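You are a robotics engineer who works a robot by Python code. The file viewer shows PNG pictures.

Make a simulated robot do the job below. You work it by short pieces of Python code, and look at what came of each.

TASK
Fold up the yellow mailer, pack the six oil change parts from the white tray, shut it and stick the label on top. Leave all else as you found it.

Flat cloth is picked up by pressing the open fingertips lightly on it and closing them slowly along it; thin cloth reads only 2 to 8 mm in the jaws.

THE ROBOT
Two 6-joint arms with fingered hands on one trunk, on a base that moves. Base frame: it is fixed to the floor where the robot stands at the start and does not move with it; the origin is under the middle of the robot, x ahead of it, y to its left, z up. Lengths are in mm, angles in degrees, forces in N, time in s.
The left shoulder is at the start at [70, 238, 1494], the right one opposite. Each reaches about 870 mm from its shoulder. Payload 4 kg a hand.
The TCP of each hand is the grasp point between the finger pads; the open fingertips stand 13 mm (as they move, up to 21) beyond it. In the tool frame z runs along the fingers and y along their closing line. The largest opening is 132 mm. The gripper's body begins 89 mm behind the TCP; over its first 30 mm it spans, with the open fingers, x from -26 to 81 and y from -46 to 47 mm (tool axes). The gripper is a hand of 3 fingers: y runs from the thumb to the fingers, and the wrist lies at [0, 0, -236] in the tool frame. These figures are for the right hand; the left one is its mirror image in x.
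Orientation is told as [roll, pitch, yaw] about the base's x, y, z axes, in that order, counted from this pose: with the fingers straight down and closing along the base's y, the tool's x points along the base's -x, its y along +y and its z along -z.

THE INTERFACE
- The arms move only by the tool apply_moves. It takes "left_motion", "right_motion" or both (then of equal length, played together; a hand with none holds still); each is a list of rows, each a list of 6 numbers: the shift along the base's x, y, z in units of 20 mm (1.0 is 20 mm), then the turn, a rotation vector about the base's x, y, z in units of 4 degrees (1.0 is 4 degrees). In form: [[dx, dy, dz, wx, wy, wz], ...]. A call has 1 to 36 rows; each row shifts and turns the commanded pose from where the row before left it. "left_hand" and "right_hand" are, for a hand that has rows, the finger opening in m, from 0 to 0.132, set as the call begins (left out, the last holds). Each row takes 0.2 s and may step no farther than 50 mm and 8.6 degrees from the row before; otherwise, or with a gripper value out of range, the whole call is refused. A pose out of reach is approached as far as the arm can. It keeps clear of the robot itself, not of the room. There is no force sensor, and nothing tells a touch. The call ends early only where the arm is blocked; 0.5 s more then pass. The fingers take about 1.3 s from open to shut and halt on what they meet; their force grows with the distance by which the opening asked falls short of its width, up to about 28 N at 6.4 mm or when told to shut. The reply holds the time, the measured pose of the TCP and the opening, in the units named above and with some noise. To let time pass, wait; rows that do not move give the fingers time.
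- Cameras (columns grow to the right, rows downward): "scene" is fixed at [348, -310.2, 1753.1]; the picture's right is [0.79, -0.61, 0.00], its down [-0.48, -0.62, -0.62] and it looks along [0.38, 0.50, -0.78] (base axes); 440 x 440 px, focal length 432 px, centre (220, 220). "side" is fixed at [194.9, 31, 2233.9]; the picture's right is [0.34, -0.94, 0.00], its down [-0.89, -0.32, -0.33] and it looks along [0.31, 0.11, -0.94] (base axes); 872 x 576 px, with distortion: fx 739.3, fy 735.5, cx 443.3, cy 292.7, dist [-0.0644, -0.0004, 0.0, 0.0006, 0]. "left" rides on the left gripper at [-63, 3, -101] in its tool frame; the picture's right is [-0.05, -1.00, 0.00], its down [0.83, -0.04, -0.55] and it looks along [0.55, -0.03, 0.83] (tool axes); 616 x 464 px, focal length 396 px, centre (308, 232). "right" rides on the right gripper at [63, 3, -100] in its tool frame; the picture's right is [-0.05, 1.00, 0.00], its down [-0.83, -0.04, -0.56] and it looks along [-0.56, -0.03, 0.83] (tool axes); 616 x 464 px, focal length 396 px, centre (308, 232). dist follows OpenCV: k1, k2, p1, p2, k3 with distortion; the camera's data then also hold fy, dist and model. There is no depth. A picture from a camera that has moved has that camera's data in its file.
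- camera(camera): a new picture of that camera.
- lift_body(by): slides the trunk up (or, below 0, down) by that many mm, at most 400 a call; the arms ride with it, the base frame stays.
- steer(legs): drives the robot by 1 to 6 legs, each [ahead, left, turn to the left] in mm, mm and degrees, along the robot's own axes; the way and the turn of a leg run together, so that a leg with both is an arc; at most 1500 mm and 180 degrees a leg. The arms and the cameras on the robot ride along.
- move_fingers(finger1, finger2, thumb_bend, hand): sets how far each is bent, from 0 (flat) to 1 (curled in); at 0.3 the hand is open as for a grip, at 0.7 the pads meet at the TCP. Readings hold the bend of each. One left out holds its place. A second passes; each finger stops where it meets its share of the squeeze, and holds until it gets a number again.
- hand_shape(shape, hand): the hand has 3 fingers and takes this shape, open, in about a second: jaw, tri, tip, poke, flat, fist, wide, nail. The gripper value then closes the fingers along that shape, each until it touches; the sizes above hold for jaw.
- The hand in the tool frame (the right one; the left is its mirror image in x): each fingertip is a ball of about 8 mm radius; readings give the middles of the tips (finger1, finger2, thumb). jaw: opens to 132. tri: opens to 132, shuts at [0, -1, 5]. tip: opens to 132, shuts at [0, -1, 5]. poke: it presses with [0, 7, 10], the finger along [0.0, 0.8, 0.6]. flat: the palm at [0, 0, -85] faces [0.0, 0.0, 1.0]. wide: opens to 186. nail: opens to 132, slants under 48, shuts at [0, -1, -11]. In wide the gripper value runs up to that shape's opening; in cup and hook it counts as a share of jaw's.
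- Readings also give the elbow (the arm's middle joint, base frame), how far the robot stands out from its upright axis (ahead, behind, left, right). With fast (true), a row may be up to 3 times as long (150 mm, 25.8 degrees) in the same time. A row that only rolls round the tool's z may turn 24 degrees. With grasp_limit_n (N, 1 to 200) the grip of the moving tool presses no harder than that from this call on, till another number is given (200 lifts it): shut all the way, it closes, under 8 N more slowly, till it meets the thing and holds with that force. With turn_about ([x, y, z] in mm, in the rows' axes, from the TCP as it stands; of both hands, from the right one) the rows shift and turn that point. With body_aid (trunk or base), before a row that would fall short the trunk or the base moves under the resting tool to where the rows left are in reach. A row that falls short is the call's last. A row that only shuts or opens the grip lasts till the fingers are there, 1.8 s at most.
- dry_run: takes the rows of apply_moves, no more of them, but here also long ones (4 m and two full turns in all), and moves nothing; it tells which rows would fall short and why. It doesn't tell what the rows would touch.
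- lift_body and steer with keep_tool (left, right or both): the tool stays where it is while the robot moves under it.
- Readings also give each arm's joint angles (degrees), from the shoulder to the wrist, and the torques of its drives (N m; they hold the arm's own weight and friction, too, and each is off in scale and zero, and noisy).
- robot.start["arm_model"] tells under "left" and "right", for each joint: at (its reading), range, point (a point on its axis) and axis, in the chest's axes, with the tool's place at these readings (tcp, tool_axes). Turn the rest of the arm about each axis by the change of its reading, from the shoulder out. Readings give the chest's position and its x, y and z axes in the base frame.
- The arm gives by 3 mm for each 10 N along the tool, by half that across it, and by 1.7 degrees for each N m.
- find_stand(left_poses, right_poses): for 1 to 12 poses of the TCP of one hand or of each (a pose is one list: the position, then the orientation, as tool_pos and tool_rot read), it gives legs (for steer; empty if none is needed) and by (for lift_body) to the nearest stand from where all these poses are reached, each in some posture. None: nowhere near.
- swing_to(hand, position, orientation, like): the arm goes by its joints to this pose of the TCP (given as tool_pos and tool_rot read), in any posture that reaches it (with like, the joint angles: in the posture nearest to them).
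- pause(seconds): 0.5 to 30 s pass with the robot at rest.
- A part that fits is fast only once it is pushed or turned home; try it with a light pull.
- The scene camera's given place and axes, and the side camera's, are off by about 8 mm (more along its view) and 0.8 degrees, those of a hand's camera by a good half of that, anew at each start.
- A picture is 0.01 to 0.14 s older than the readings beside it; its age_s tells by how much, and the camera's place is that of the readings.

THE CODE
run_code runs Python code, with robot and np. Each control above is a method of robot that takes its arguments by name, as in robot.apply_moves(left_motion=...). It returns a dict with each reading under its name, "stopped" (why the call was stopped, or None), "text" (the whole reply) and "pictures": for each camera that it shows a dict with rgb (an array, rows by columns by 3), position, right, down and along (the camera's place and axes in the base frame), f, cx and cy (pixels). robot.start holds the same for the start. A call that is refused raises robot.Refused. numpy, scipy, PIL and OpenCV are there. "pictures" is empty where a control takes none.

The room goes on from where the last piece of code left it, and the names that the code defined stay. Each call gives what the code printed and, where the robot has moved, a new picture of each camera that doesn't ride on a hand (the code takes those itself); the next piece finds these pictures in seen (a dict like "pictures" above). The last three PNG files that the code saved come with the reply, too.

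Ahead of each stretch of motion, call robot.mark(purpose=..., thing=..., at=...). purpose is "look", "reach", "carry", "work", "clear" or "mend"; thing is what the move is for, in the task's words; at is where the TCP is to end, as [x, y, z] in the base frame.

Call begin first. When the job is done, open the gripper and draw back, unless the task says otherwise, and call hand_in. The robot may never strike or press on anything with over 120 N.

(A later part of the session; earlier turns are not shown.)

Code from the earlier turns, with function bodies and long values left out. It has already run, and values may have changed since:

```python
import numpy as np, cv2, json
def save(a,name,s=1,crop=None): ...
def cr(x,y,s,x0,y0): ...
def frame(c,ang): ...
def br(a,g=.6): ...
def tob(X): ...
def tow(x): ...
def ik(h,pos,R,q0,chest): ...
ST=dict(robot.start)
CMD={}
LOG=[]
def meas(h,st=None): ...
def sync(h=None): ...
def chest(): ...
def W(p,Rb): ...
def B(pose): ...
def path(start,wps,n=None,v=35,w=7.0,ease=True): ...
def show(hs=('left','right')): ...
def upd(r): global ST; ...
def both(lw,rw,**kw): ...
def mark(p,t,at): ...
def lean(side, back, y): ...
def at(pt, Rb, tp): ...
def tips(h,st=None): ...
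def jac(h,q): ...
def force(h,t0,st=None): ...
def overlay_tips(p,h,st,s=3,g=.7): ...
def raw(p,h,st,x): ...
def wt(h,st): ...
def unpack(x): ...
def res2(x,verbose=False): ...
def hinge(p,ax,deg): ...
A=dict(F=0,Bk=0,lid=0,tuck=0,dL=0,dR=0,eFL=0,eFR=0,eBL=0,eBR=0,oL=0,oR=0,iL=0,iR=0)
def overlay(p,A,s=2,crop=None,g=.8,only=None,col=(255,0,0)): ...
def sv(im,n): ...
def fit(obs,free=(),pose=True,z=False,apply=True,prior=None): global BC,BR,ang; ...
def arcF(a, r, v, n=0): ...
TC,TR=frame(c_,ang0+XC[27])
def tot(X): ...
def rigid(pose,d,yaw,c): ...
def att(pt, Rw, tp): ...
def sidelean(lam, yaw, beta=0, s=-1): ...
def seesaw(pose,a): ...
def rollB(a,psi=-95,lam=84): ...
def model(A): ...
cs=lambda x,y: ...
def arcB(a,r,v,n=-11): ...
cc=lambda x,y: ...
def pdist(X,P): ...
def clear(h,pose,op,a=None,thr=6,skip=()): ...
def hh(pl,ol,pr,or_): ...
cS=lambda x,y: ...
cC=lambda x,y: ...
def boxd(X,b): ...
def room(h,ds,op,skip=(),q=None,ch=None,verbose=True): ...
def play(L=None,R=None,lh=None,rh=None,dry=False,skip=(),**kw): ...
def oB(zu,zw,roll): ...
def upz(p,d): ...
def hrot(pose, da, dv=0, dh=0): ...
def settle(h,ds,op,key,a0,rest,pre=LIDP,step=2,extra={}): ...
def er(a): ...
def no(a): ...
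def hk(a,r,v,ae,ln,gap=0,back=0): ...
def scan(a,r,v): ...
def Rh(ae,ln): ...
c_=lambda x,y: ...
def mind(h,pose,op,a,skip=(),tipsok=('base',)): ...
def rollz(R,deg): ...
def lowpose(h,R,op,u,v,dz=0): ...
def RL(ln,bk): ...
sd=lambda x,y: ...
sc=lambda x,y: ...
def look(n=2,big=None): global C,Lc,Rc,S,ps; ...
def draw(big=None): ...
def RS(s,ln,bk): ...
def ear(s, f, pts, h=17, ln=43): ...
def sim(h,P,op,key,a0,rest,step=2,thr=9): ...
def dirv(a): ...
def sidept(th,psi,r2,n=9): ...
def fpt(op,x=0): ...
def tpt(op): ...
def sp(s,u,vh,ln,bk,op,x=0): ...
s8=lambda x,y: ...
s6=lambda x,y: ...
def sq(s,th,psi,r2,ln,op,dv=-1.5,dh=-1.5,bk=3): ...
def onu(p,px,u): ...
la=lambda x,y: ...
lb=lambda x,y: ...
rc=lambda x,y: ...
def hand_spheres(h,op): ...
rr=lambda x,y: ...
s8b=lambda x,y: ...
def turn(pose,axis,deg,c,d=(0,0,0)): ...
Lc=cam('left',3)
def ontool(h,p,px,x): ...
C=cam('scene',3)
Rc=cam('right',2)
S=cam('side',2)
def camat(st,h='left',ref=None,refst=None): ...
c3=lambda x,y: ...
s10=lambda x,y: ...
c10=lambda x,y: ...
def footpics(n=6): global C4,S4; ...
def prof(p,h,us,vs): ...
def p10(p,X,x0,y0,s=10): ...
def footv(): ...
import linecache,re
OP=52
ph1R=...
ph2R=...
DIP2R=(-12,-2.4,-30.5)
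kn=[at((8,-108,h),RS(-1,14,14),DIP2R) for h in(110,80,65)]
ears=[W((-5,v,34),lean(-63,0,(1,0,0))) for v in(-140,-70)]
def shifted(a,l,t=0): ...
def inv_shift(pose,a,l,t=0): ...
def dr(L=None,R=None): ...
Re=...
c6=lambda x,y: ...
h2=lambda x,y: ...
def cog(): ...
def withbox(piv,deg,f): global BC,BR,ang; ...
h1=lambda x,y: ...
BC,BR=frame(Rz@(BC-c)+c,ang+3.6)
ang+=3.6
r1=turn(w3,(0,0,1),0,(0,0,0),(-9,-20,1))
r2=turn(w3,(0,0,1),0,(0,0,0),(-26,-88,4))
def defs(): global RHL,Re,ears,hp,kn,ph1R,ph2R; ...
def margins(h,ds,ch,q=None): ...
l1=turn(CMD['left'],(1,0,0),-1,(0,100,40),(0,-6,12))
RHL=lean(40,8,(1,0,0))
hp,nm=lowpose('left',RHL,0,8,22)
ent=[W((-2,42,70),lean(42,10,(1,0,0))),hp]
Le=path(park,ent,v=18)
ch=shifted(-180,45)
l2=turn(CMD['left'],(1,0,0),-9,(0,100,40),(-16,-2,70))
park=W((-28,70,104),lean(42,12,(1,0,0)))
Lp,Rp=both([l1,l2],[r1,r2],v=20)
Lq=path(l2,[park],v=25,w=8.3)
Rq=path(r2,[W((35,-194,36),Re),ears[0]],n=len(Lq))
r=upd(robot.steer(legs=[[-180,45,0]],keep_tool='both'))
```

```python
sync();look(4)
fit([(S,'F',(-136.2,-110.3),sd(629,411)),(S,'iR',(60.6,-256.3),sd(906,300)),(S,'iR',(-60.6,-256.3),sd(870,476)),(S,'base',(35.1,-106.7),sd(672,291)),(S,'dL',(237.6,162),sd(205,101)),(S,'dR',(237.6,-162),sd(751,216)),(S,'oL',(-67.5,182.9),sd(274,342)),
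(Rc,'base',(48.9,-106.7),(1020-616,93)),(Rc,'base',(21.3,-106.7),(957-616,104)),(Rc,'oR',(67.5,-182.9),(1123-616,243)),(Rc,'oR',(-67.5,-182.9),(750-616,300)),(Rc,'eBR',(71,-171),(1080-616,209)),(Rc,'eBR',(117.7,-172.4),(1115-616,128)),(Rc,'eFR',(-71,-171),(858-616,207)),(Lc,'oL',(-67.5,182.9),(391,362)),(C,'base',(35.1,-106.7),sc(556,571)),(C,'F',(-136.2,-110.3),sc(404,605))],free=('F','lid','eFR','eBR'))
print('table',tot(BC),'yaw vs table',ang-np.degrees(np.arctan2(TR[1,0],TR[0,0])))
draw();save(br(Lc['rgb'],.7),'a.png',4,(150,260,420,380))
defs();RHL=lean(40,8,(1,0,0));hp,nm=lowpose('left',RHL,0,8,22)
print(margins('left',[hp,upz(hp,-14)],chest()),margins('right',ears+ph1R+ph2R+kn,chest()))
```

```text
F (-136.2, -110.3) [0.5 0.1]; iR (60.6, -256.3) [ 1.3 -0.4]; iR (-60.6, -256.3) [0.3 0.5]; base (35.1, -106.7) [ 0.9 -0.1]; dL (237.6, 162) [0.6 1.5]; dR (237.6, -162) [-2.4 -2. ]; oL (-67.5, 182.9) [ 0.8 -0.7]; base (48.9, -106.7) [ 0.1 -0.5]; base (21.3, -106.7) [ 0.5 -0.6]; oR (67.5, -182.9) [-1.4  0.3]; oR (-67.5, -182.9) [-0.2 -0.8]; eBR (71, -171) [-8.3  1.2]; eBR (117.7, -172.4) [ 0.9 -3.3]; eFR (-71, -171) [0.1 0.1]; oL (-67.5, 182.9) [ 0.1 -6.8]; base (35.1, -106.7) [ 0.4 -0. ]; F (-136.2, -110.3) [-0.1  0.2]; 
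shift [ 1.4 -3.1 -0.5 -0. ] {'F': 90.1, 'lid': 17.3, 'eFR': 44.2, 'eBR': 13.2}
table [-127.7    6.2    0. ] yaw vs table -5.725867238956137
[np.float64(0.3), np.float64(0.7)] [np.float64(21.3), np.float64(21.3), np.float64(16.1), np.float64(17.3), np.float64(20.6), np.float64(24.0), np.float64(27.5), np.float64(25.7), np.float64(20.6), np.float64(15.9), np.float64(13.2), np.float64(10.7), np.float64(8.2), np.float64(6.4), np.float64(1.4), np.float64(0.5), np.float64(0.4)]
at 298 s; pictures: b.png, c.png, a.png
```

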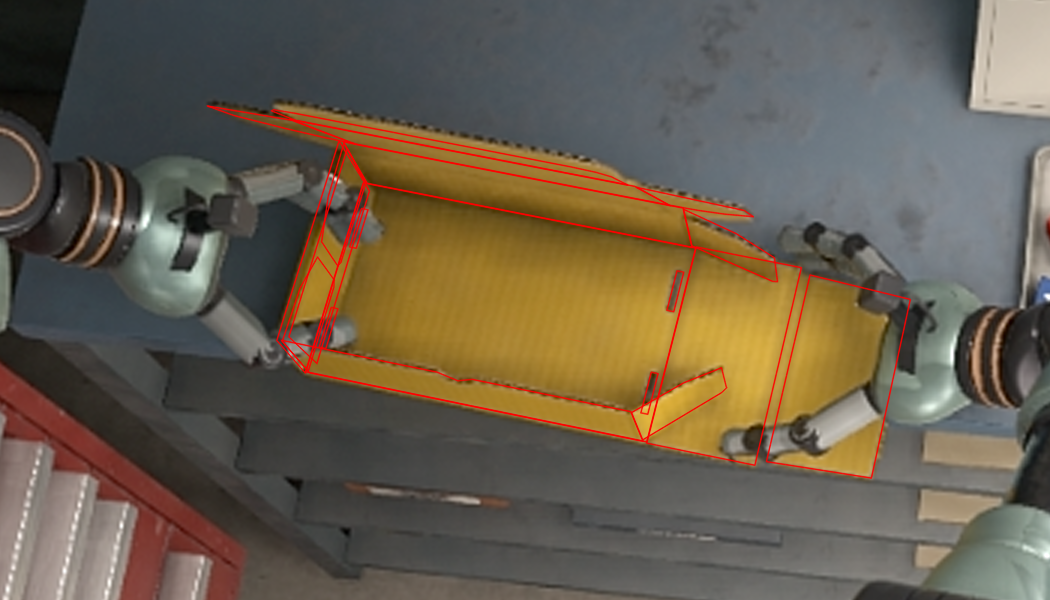

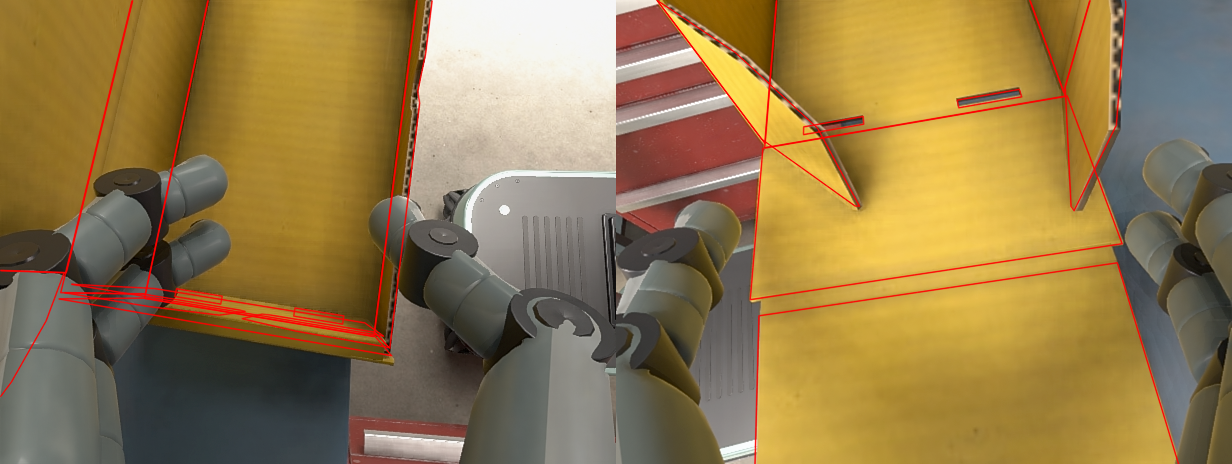

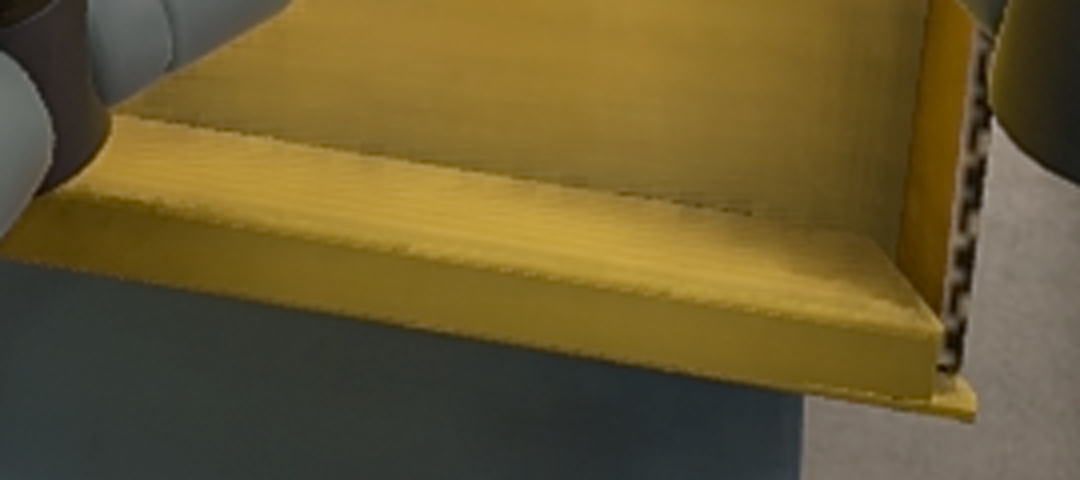

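```python
RHL=lean(40,9,(1,0,0));hp,nm=lowpose('left',RHL,0,6,25)
ent=[W((-12,46,70),lean(42,11,(1,0,0))),upz(hp,4),(*upz(hp,-8),7)]
Le=path(CMD['left'],ent,v=20);print([(round(mind('left',d,max(0,45-20*i),{},skip=('base',))[0])) for i,d in enumerate(Le)])
if play(L=Le,dry=True):
    mark('work','yellow mailer: hold its floor down',Le[-1][0]);tl0=np.array(ST['left_joint torques'])
    play(L=Le[:-2],lh=0);tl0=np.array(ST['left_joint torques']);show(('left',))
    play(L=Le[-2:]);show(('left',));print(tips('left'),force('left',tl0))
    look(2)
```

```text
[15, 18, 17, 14, 13, 10, 3, 1]
left room {}
left rows 8 ik err 0.0 margin 0 maxstep 8 end q [ 28.  -9.   0.  38.  37. -64. -16.] []
every row is in reach

left box pos [ 1.6 19.4 21.9] meas-cmd [-2.8  0.6  0.3] rot dev [-0.2 -0.2 -0. ] w 7.5 jaw q [24.6, -8.7, 0.0, 45.3, 35.3, -67.9, -13.6] tq [11.32, -3.18, -0.11, 5.94, 0.45, -0.18, 0.02]
left box pos [ 8.9 17.2 18.5] meas-cmd [ 4.4 -1.6  7.3] rot dev [-0.3 -1.1  0.2] w 0.0 jaw q [26.8, -8.7, 0.0, 41.0, 36.5, -65.4, -15.4] tq [1.28, 0.66, -0.13, -1.51, -1.9, -0.93, 0.03]
[[10.6  5.7 23.5]
 [11.9 24.8  9.5]
 [ 8.2 16.6 17.3]] [ 4.5 -0.1 16.4]
at 301 s; pictures: scene, side, a.png, b.png, c.png
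```

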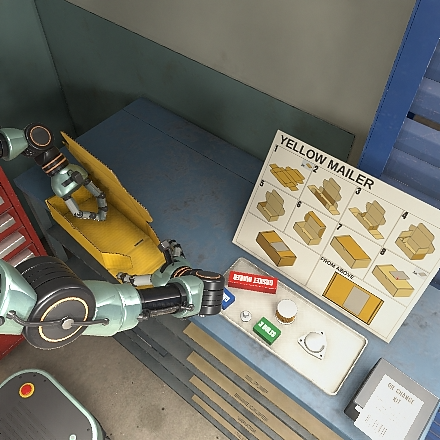

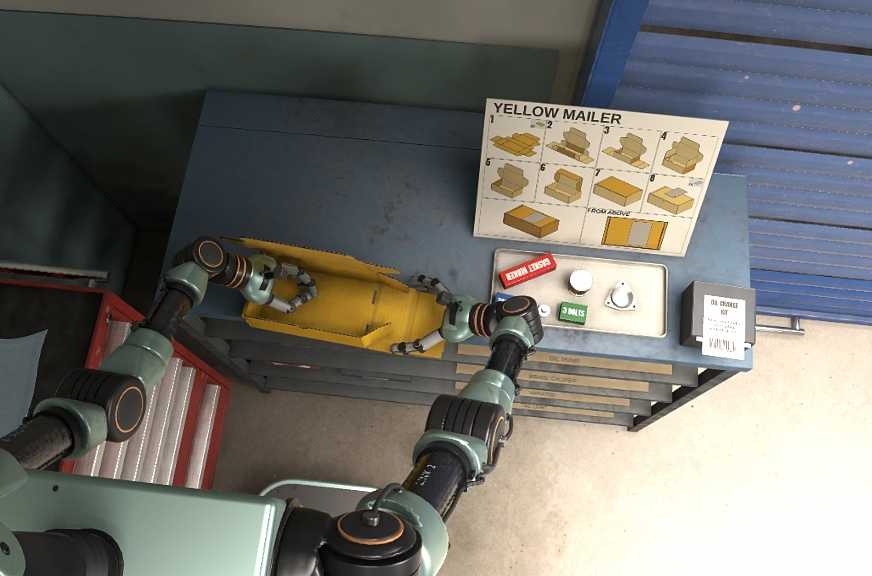

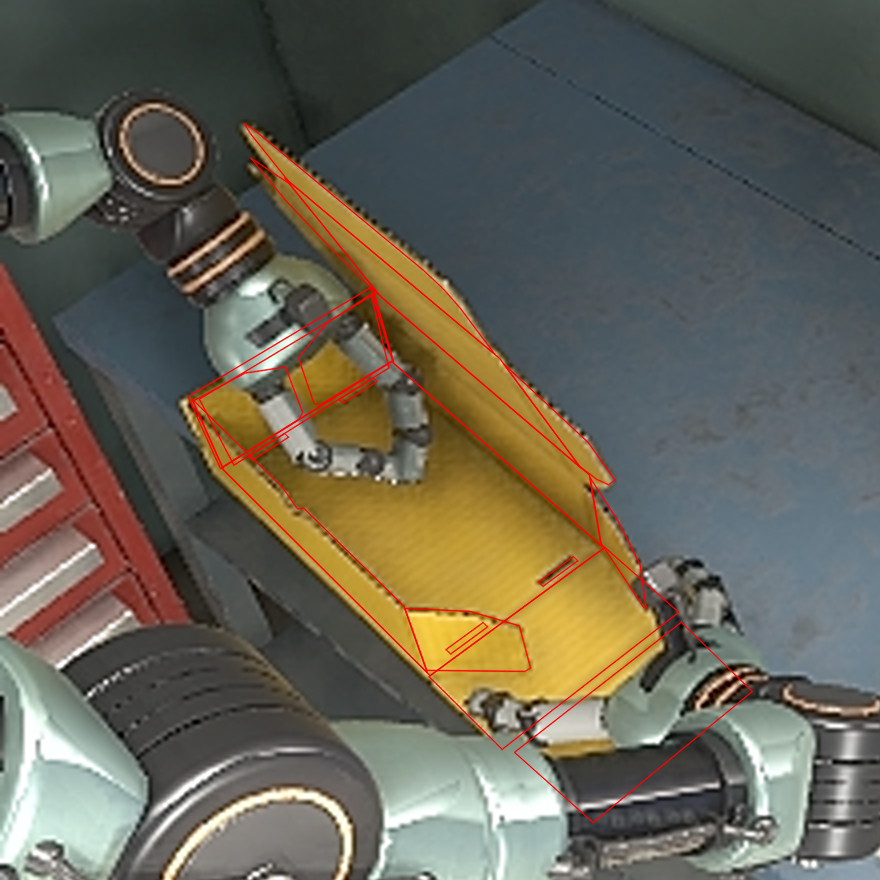

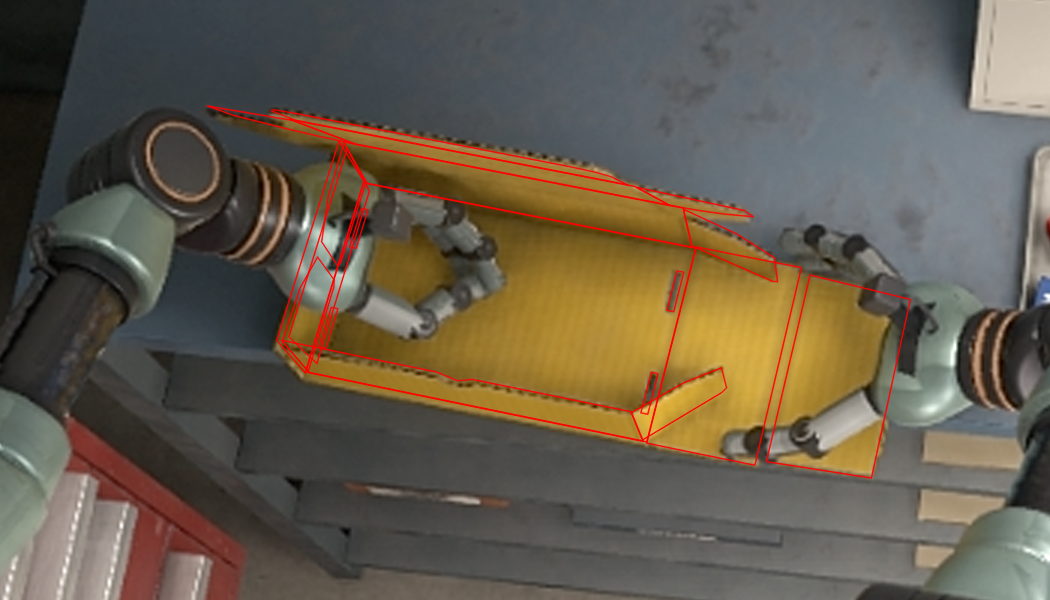

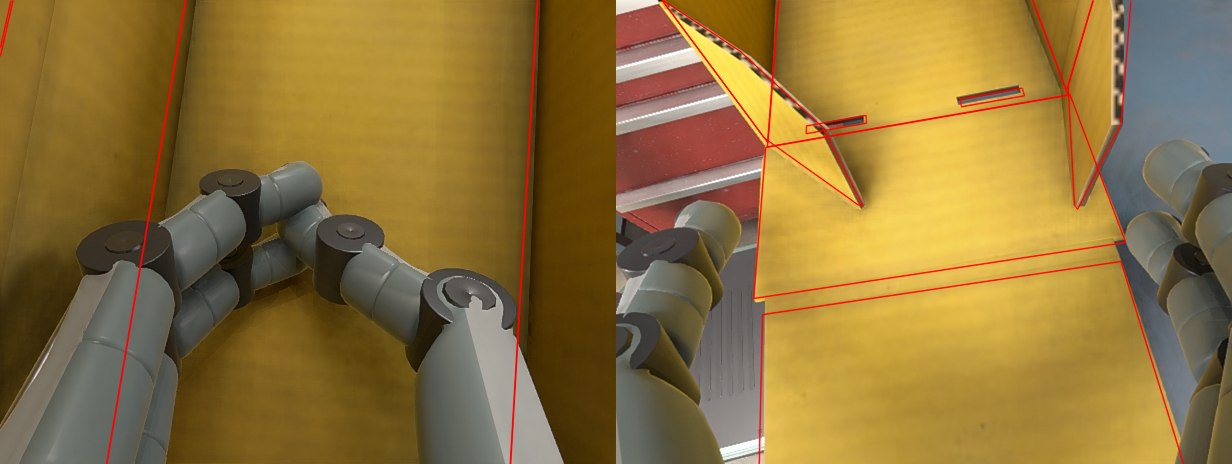

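```python
ea=W((-1,-148,33),Re);eb=W((-1,-134,33),Re);ec=W((-1,-85,33),Re)
mark('work','yellow mailer: fold the right ears in',ec[0])
play(R=path(CMD['right'],[ea],v=18,ease=False))
play(R=path(CMD['right'],[eb],n=3,ease=False)+path(eb,[ec],v=11),rh=52)
show();print(tips('right'))
A.update(eFR=148,eBR=148);look(2)
```

```text
left box pos [ 4.9 18.9 16.7] meas-cmd [0.4 0.2 5.5] rot dev [-0.  -0.5  0. ] w 0.0 jaw q [26.6, -8.5, 0.0, 41.2, 36.0, -65.9, -15.0] tq [5.31, -2.07, -0.16, 1.11, -0.84, 0.29, -0.02]
right box pos [  2.3 -87.6  31.8] meas-cmd [ 3.3 -2.6 -1.2] rot dev [ 0.  -0.4 -0.2] w 77.4 wide q [24.0, 7.2, 0.0, 36.0, 71.9, -73.8, -21.0] tq [9.14, -2.3, -0.31, 3.69, 0.42, -1.54, 0.06]
[[ 46.9 -81.3  37.1]
 [ 45.8 -92.8  16. ]
 [-41.7 -79.4  32.2]]
at 305 s; pictures: scene, side, a.png, b.png, c.png
```

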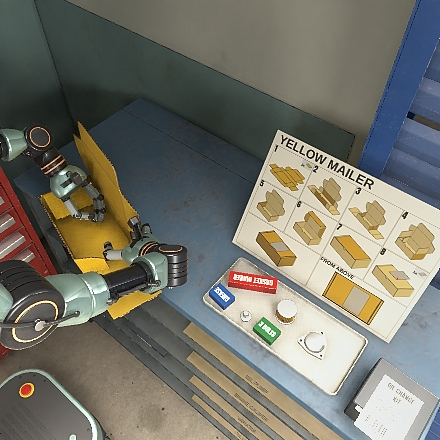

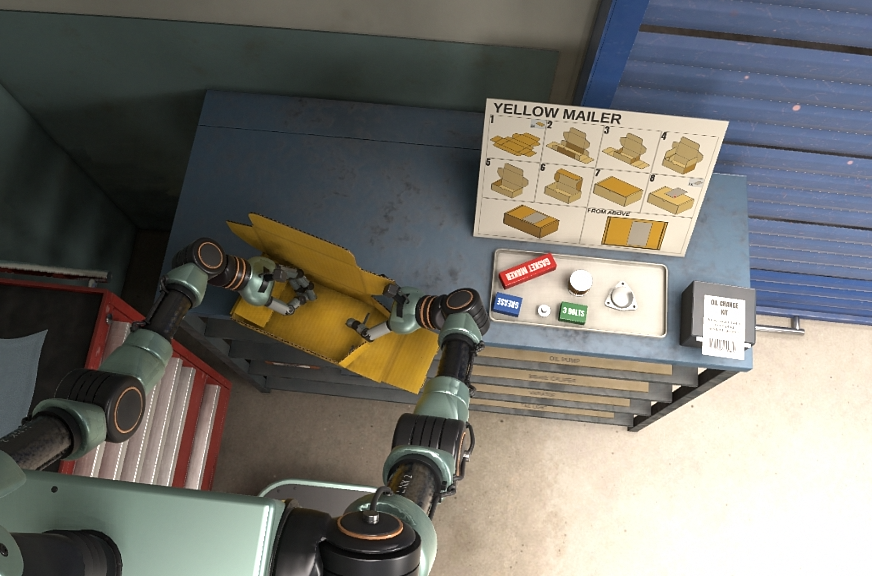

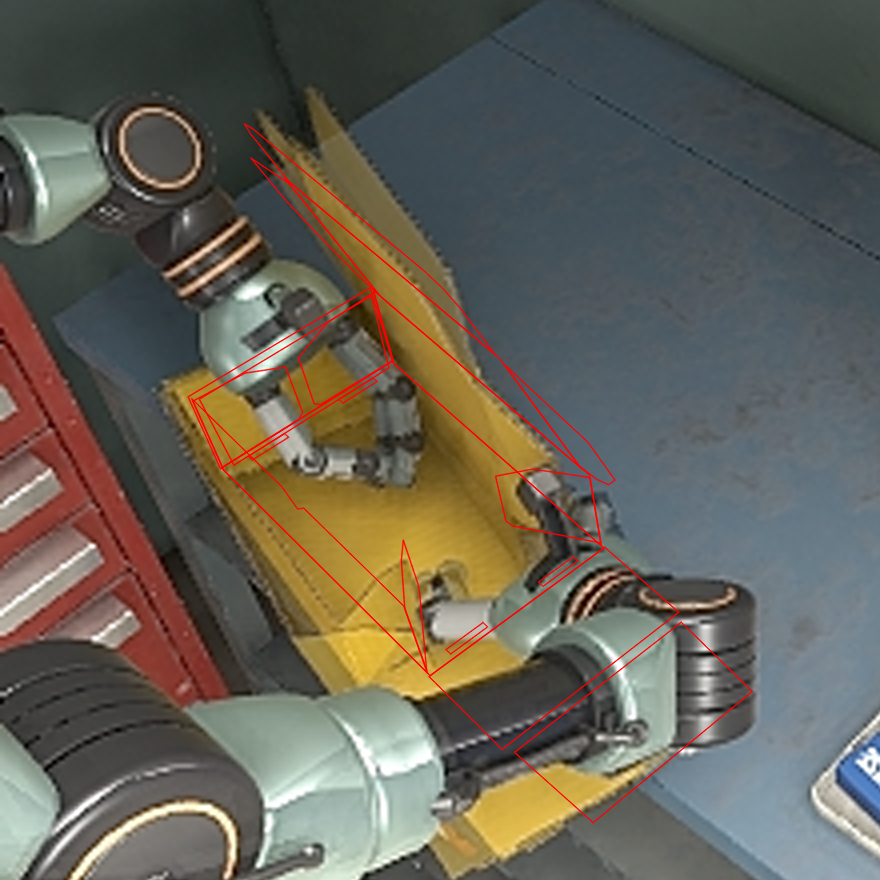

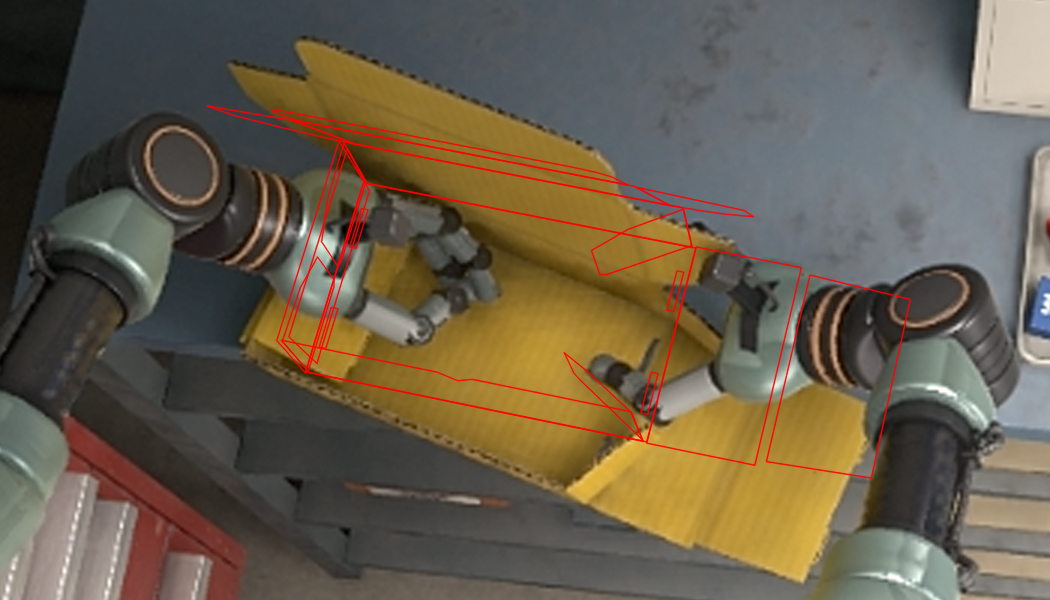

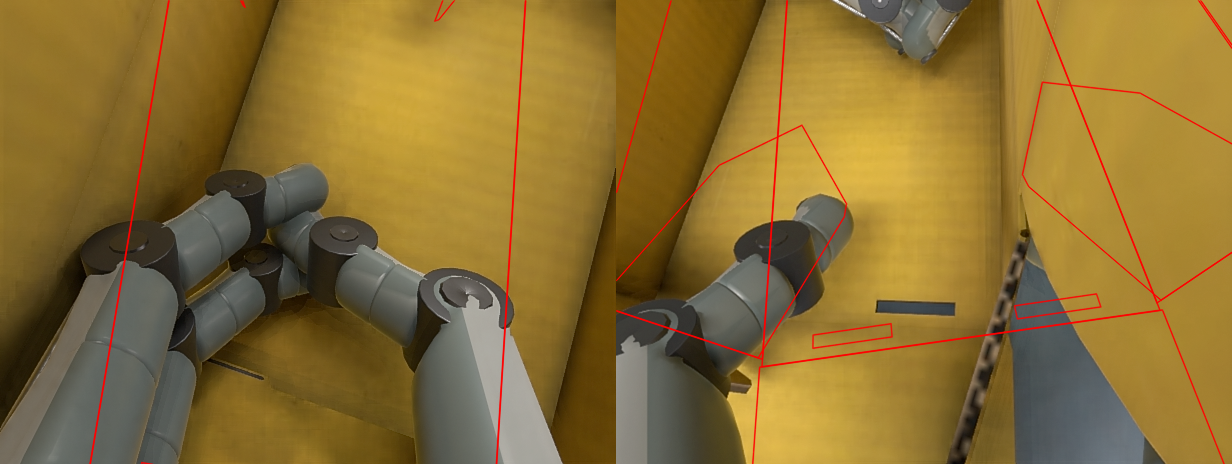

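```python
look(3)
save(br(C['rgb'],.7),'a.png',6,(25,110,185,330))
save(br(S['rgb'],.7),'b.png',5,(190,200,470,410))
sv(np.hstack([cv2.resize(br(p['rgb'],.7),None,fx=1.5,fy=1.5,interpolation=cv2.INTER_CUBIC) for p in(Lc,Rc)]),'c.png')
for l in LOG[-3:]:print(l['time_s'],l.get('right_width'),l.get('right_fingertips'),l.get('left_joint torques'),l.get('right_joint torques'))
```

```text
300.5 118.6 [[12.3, 66.7, 5.4], [-12.9, 67.3, 5.1], [0.1, -68.8, 3.6]] [1.28, 0.66, -0.13, -1.51, -1.9, -0.93, 0.03] [12.07, 3.76, -0.07, 4.03, 0.42, -0.38, -0.03]
301.3 118.6 [[12.2, 68.3, 4.1], [-12.9, 67.3, 5.1], [0.1, -68.8, 3.6]] [1.91, 0.85, -0.12, -1.94, -1.95, -1.09, 0.08] [11.23, 4.1, 0.01, 4.38, 0.51, -0.24, -0.01]
303.6 77.4 [[12.1, 43.5, 4.7], [-11.9, 44.7, 5.2], [0.0, -44.5, 5.1]] [5.31, -2.07, -0.16, 1.11, -0.84, 0.29, -0.02] [9.14, -2.3, -0.31, 3.69, 0.42, -1.54, 0.06]
at 305 s; pictures: a.png, b.png, c.png
```

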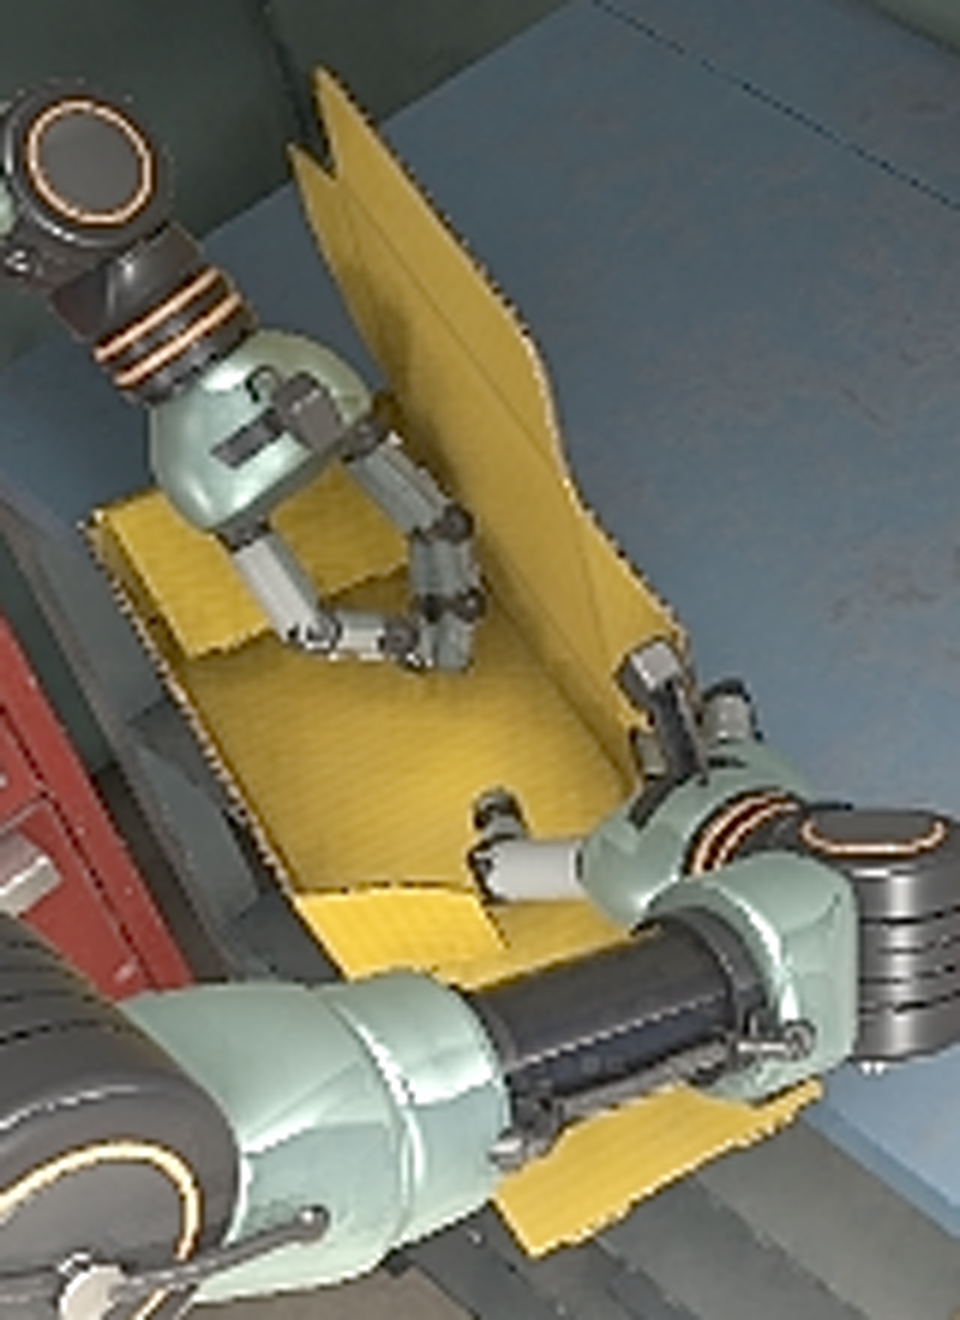

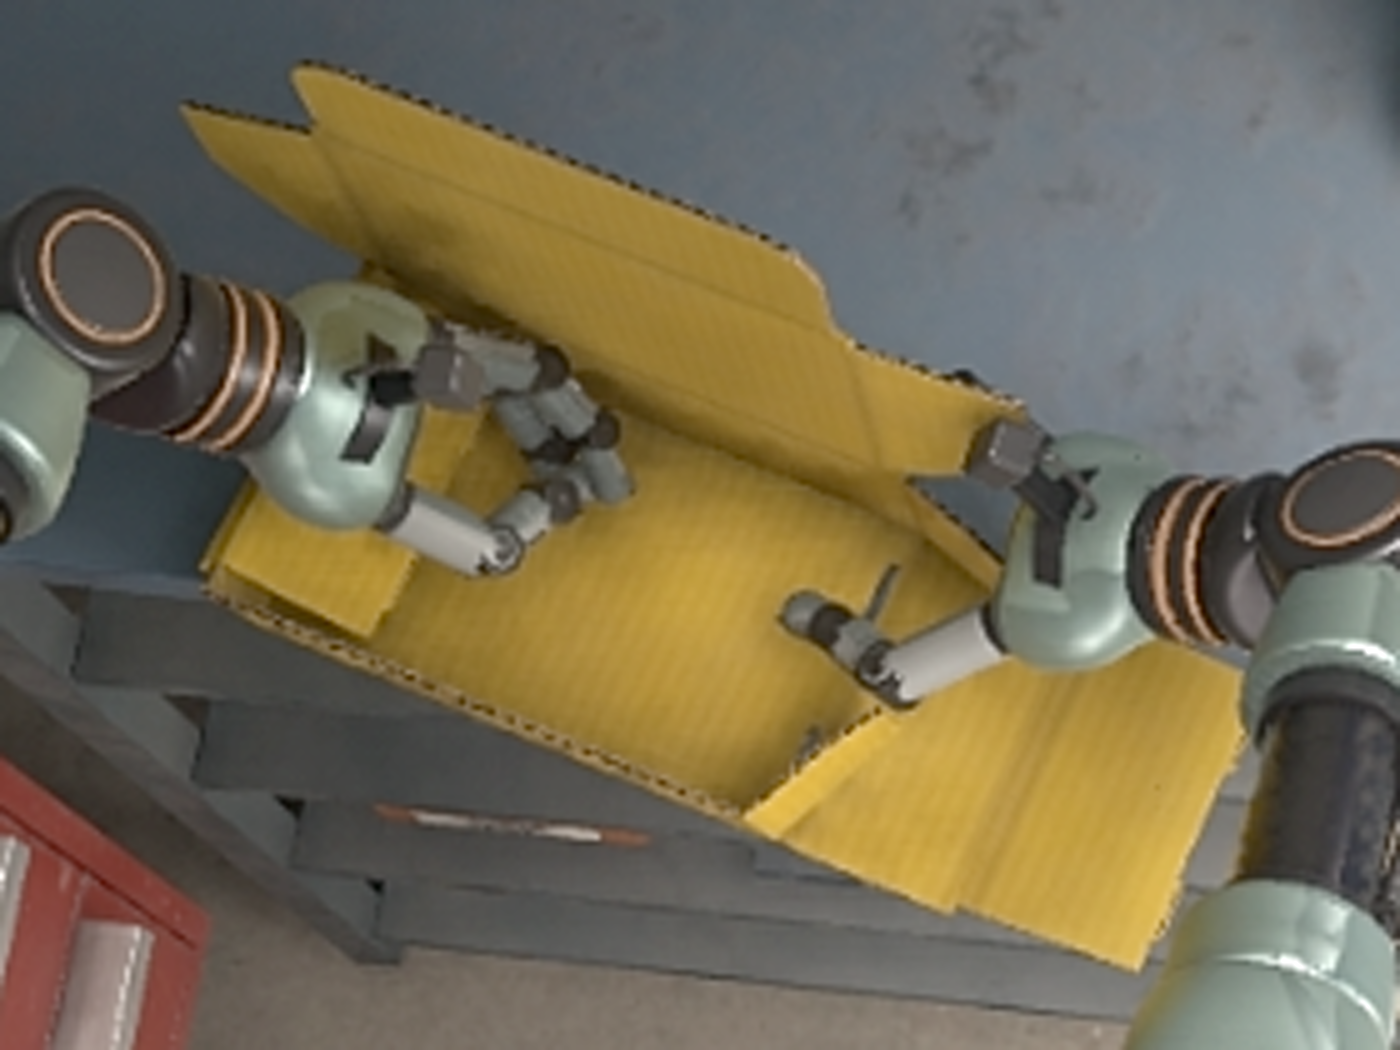

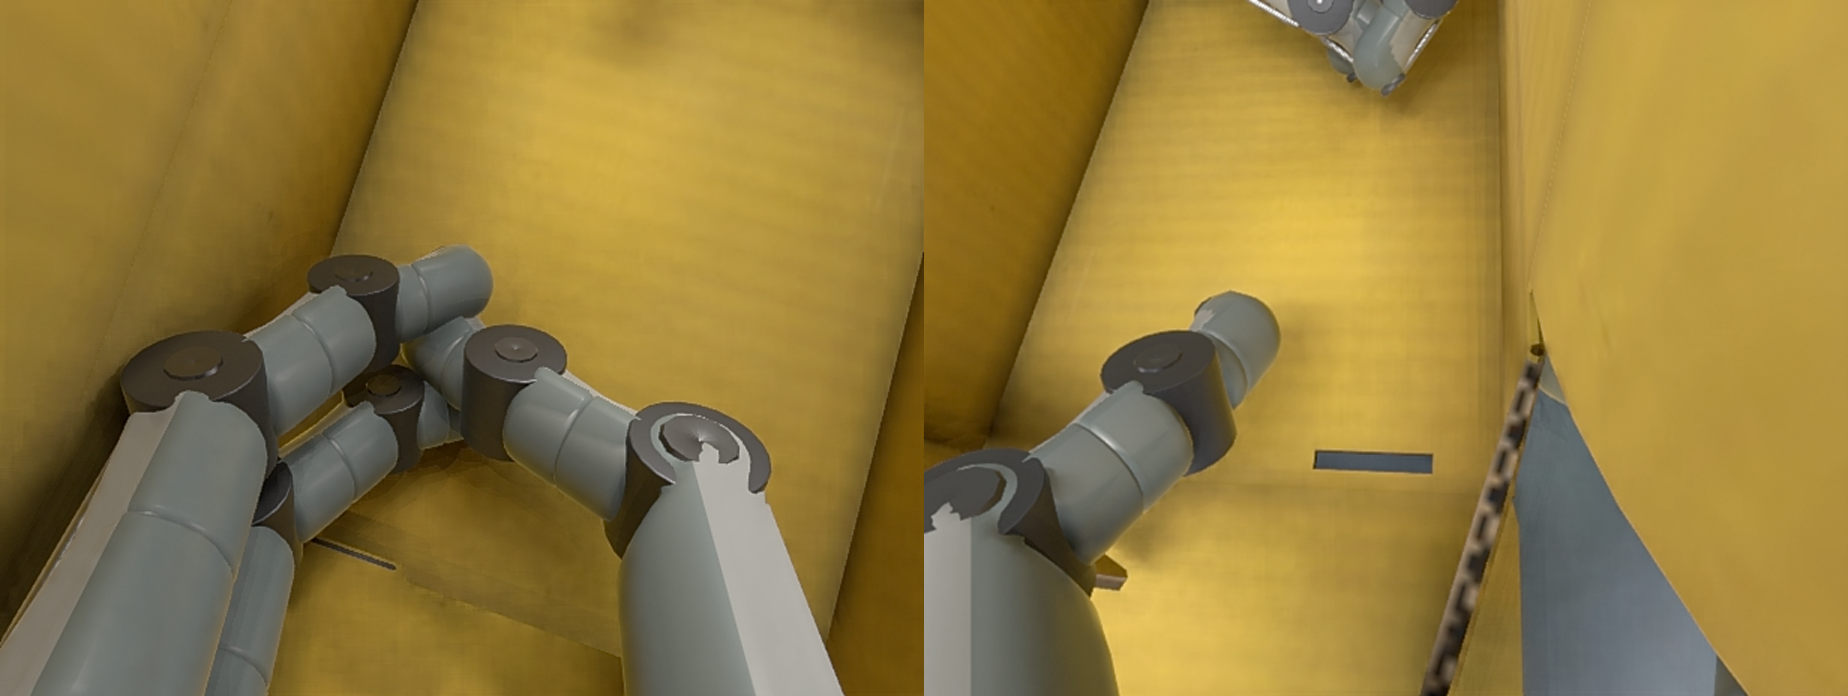

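```python
BC2,BR2,ang2=BC.copy(),BR.copy(),ang
s5=lambda x,y:cr(x,y,5,190,200);c6b=lambda x,y:cr(x,y,6,25,110);r15=lambda x,y:cr(x-924,y,1.5,0,0);l15=lambda x,y:cr(x,y,1.5,0,0)
BC,BR=frame(tow((-20,8,0)),ang-12);ang-=12
A.update(F=78,Bk=88,lid=-5,eFR=55,eBR=12,oL=86,iL=150)
fit([(S,'F',(-136.2,110.3),s5(205,592)),(S,'F',(-136.2,-110.3),s5(748,815)),(S,'base',(-66.7,-112.8),s5(775,838)),(S,'oR',(-67.5,-182.9),s5(952,912)),(S,'iR',(-60.6,-256.3),s5(1140,968)),(S,'base',(35.1,-106.7),s5(882,594)),(S,'iL',(-60.6,256.3),s5(372,637)),(S,'dL',(237.6,162),s5(182,105)),(S,'dR',(237.6,-162),s5(1027,408)),(S,'oL',(-67.5,182.9),s5(203,570)),(S,'eFR',(-117.7,-172.4),s5(880,708)),
(Rc,'base',(21.3,-106.7),r15(1315,460)),(Rc,'base',(48.9,-106.7),r15(1433,463)),(Rc,'Bk',(136.2,-110.3),r15(1537,349)),
(C,'iR',(-60.6,-256.3),c6b(535,1258)),(C,'F',(-136.2,-110.3),c6b(298,893)),(C,'iL',(-60.6,256.3),c6b(192,655)),(C,'oL',(-67.5,182.9),c6b(80,525)),(C,'dL',(237.6,162),c6b(290,145))],free=('F','Bk','lid','eFR','oL','iL'))
print('table',tot(BC),'yaw vs table',ang-np.degrees(np.arctan2(TR[1,0],TR[0,0])),'cog',tot(tow(cog())))
D=BR@BR2.T;piv=np.linalg.lstsq((np.eye(3)-D)[:2,:2],(BC-D@BC2)[:2],rcond=None)[0];print('pivot',tob(np.r_[piv,BC[2]]))
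print(tips('left'),tips('right'))
print('L',clear('left',meas('left'),0,thr=8),'R',clear('right',meas('right'),77,thr=8))
draw()
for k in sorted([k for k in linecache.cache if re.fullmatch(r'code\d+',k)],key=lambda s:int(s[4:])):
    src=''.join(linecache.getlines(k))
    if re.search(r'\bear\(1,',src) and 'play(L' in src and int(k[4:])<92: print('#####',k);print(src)
```

```text
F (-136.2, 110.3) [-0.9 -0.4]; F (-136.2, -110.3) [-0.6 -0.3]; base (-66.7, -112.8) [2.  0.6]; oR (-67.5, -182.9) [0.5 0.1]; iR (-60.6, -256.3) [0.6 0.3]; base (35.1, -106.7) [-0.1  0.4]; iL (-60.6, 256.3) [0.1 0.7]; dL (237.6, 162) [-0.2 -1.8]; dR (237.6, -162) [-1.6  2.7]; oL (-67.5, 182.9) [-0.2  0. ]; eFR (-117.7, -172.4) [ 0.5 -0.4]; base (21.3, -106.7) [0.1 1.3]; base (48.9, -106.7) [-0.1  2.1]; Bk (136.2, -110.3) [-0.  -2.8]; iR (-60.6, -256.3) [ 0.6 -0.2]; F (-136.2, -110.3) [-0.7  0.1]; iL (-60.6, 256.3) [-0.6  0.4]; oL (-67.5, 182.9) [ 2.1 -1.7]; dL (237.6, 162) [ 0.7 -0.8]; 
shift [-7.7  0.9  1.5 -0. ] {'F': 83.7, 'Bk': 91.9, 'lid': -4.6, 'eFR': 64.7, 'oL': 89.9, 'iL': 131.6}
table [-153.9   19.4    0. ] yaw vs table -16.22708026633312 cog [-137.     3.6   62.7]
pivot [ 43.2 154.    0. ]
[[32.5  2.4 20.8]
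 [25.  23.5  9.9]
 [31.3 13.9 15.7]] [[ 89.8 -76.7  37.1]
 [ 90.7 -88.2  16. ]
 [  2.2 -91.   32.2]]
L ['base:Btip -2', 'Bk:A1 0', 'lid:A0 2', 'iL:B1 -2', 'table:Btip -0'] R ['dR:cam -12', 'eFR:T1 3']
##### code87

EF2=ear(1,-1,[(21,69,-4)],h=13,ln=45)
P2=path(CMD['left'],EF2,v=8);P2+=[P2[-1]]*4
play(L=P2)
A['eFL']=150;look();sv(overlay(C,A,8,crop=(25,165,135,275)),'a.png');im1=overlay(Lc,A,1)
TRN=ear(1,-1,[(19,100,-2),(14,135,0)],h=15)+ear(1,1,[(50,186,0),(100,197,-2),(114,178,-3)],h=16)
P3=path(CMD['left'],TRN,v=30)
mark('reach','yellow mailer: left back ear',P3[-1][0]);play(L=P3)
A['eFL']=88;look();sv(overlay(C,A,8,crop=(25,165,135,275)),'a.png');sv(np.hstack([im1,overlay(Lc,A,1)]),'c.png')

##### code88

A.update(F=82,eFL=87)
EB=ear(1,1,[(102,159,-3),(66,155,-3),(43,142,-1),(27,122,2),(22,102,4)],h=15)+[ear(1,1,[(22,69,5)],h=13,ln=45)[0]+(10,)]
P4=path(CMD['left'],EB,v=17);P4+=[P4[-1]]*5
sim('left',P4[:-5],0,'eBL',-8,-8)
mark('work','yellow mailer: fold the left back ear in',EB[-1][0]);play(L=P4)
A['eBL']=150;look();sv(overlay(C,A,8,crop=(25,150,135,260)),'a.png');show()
at 305 s; pictures: a.png, b.png, c.png
```

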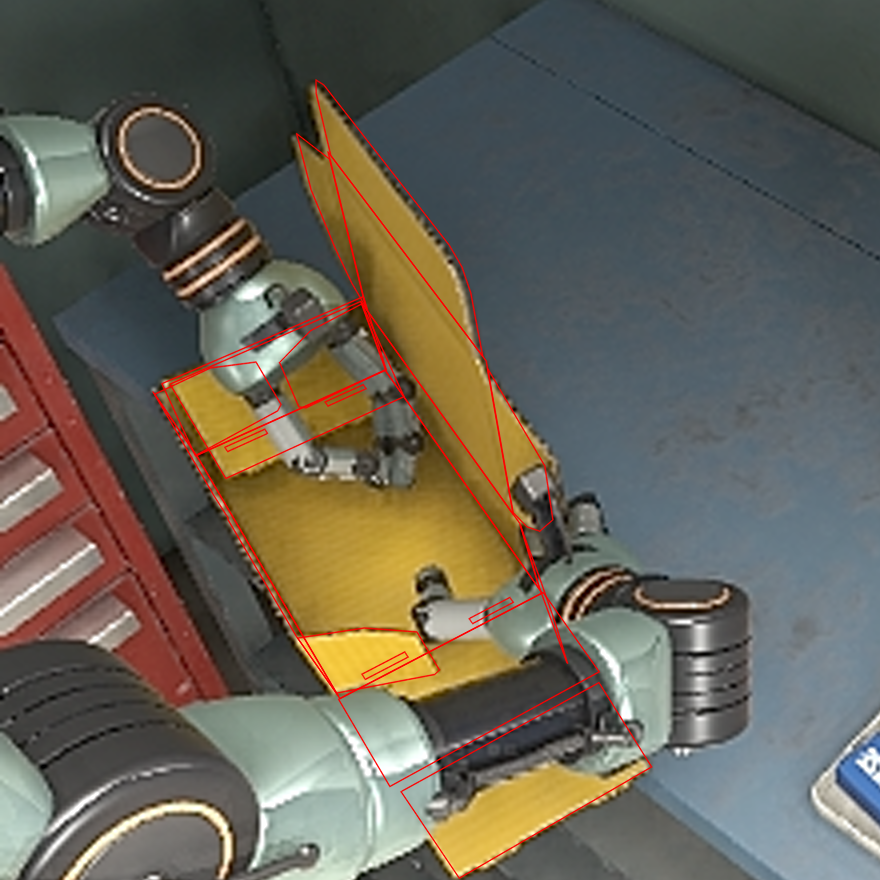

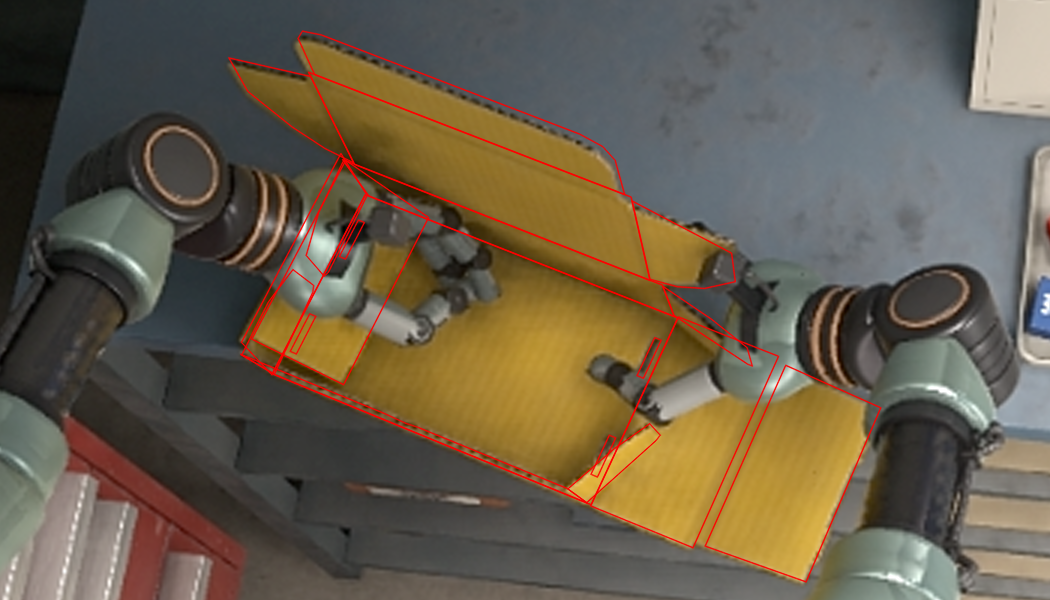

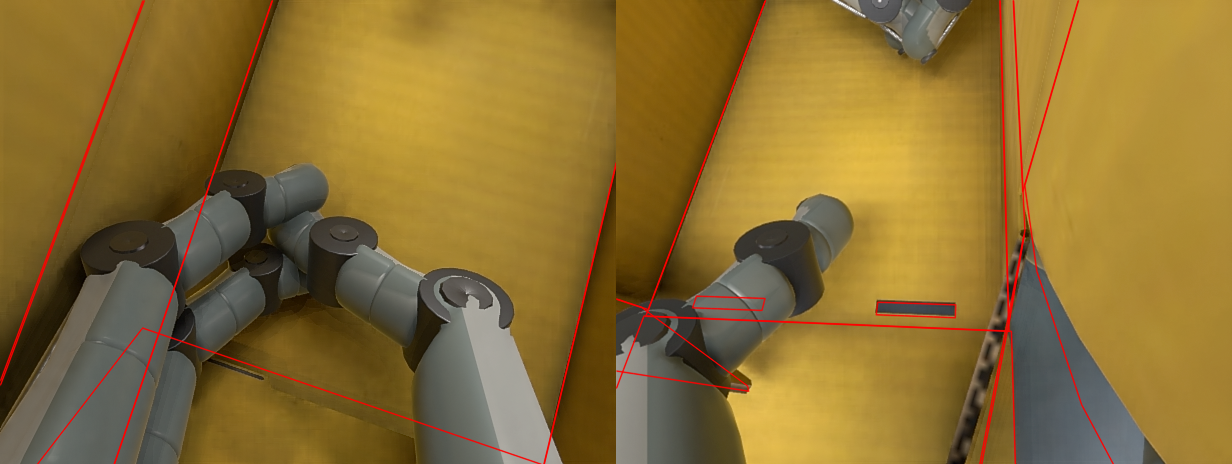

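```python
print(B(CMD['right'])[0],B(CMD['left'])[0],B(meas('left'))[0])
Rr=B(CMD['right'])[1];opr=84
def thumb_at(u,v,h=33):return at((u,v,h),Rr,tpt(opr))
t1=thumb_at(12,-128);t2=thumb_at(50,-118)
for dg in(0,):
    print([clear('right',d,opr,{'lid':10},thr=10) for d in path(CMD['right'],[t1,t2],v=14)])
piv=(10,85,0)
t3=withbox(piv,12.5,lambda:at((56,-102,33),BR.T@t2[1],tpt(opr)))
print(B(t3)[0],withbox(piv,12.5,lambda:(tot(BC).round(),clear('right',t3,opr,{'lid':12},thr=12))))
lu=turn(meas('left'),(0,0,1),0,(0,0,0),(-2,0,10))
print(withbox(piv,12.5,lambda:(B(lu)[0],clear('left',lu,0,{'lid':12},thr=12))),clear('left',lu,0,{'lid':5},thr=12))
t4=withbox(piv,12.5,lambda:at((46,-128,34),BR.T@t2[1],tpt(opr)));t5=withbox(piv,12.5,lambda:at((44,-188,34),BR.T@t2[1],tpt(opr)))
Rp=path(CMD['right'],[t1,(*t2,16),(*t3,10)],v=14);Lp=path(CMD['left'],[lu],n=3)
play(L=Lp,R=Rp,dry=True)
```

```text
[ 43.3 -89.1  33. ] [29.7 13.9 11.2] [30.1 14.2 16.7]
[['dR:cam -5', 'eFR:T1 2'], ['dR:cam 1', 'eFR:T1 9'], ['dR:cam 9', 'table:Btip 10'], ['table:Btip 10'], ['eBR:T0 8', 'table:Btip 10'], ['eBR:T1 -3', 'table:Btip 10'], ['Bk:Ttip 8', 'eBR:T1 -9', 'table:Btip 10']]
[146.6 -86.4  31.6] (array([-136.,   14.,    0.]), ['Bk:T2 0', 'eBR:T0 -6', 'table:Btip 10'])
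(array([12.4, 11.9, 26.7]), ['base:Btip 8', 'lid:palm 2', 'dL:palm 2', 'iL:B1 9', 'table:Btip 10']) ['base:Btip 8', 'Bk:A1 2', 'lid:A1 2', 'iL:B1 5', 'table:Btip 10']
left room {}
right room {}
left rows 12 ik err 0.0 margin 1 maxstep 4 end q [ 25.  -9.   0.  45.  35. -68. -14.] []
right rows 12 ik err 40.4 margin 9 maxstep 14 end q [ 42.   7.   0.  11.  71. -64. -27.] [(3, 2), (4, 9), (5, 16), (6, 21), (7, 25), (8, 29), (9, 34), (10, 38)]
right hand would fall short: row 5, 6, 7, 8, 9, 10, 11, 12 (row 5: the arm is stretched; short by 18.0 mm and 0.0 degrees; the last pose is in reach with the trunk moved by -200.0 mm; with body_aid the robot looks for a place from which the rows are in reach)
at 305 s; pictures: scene, side
```

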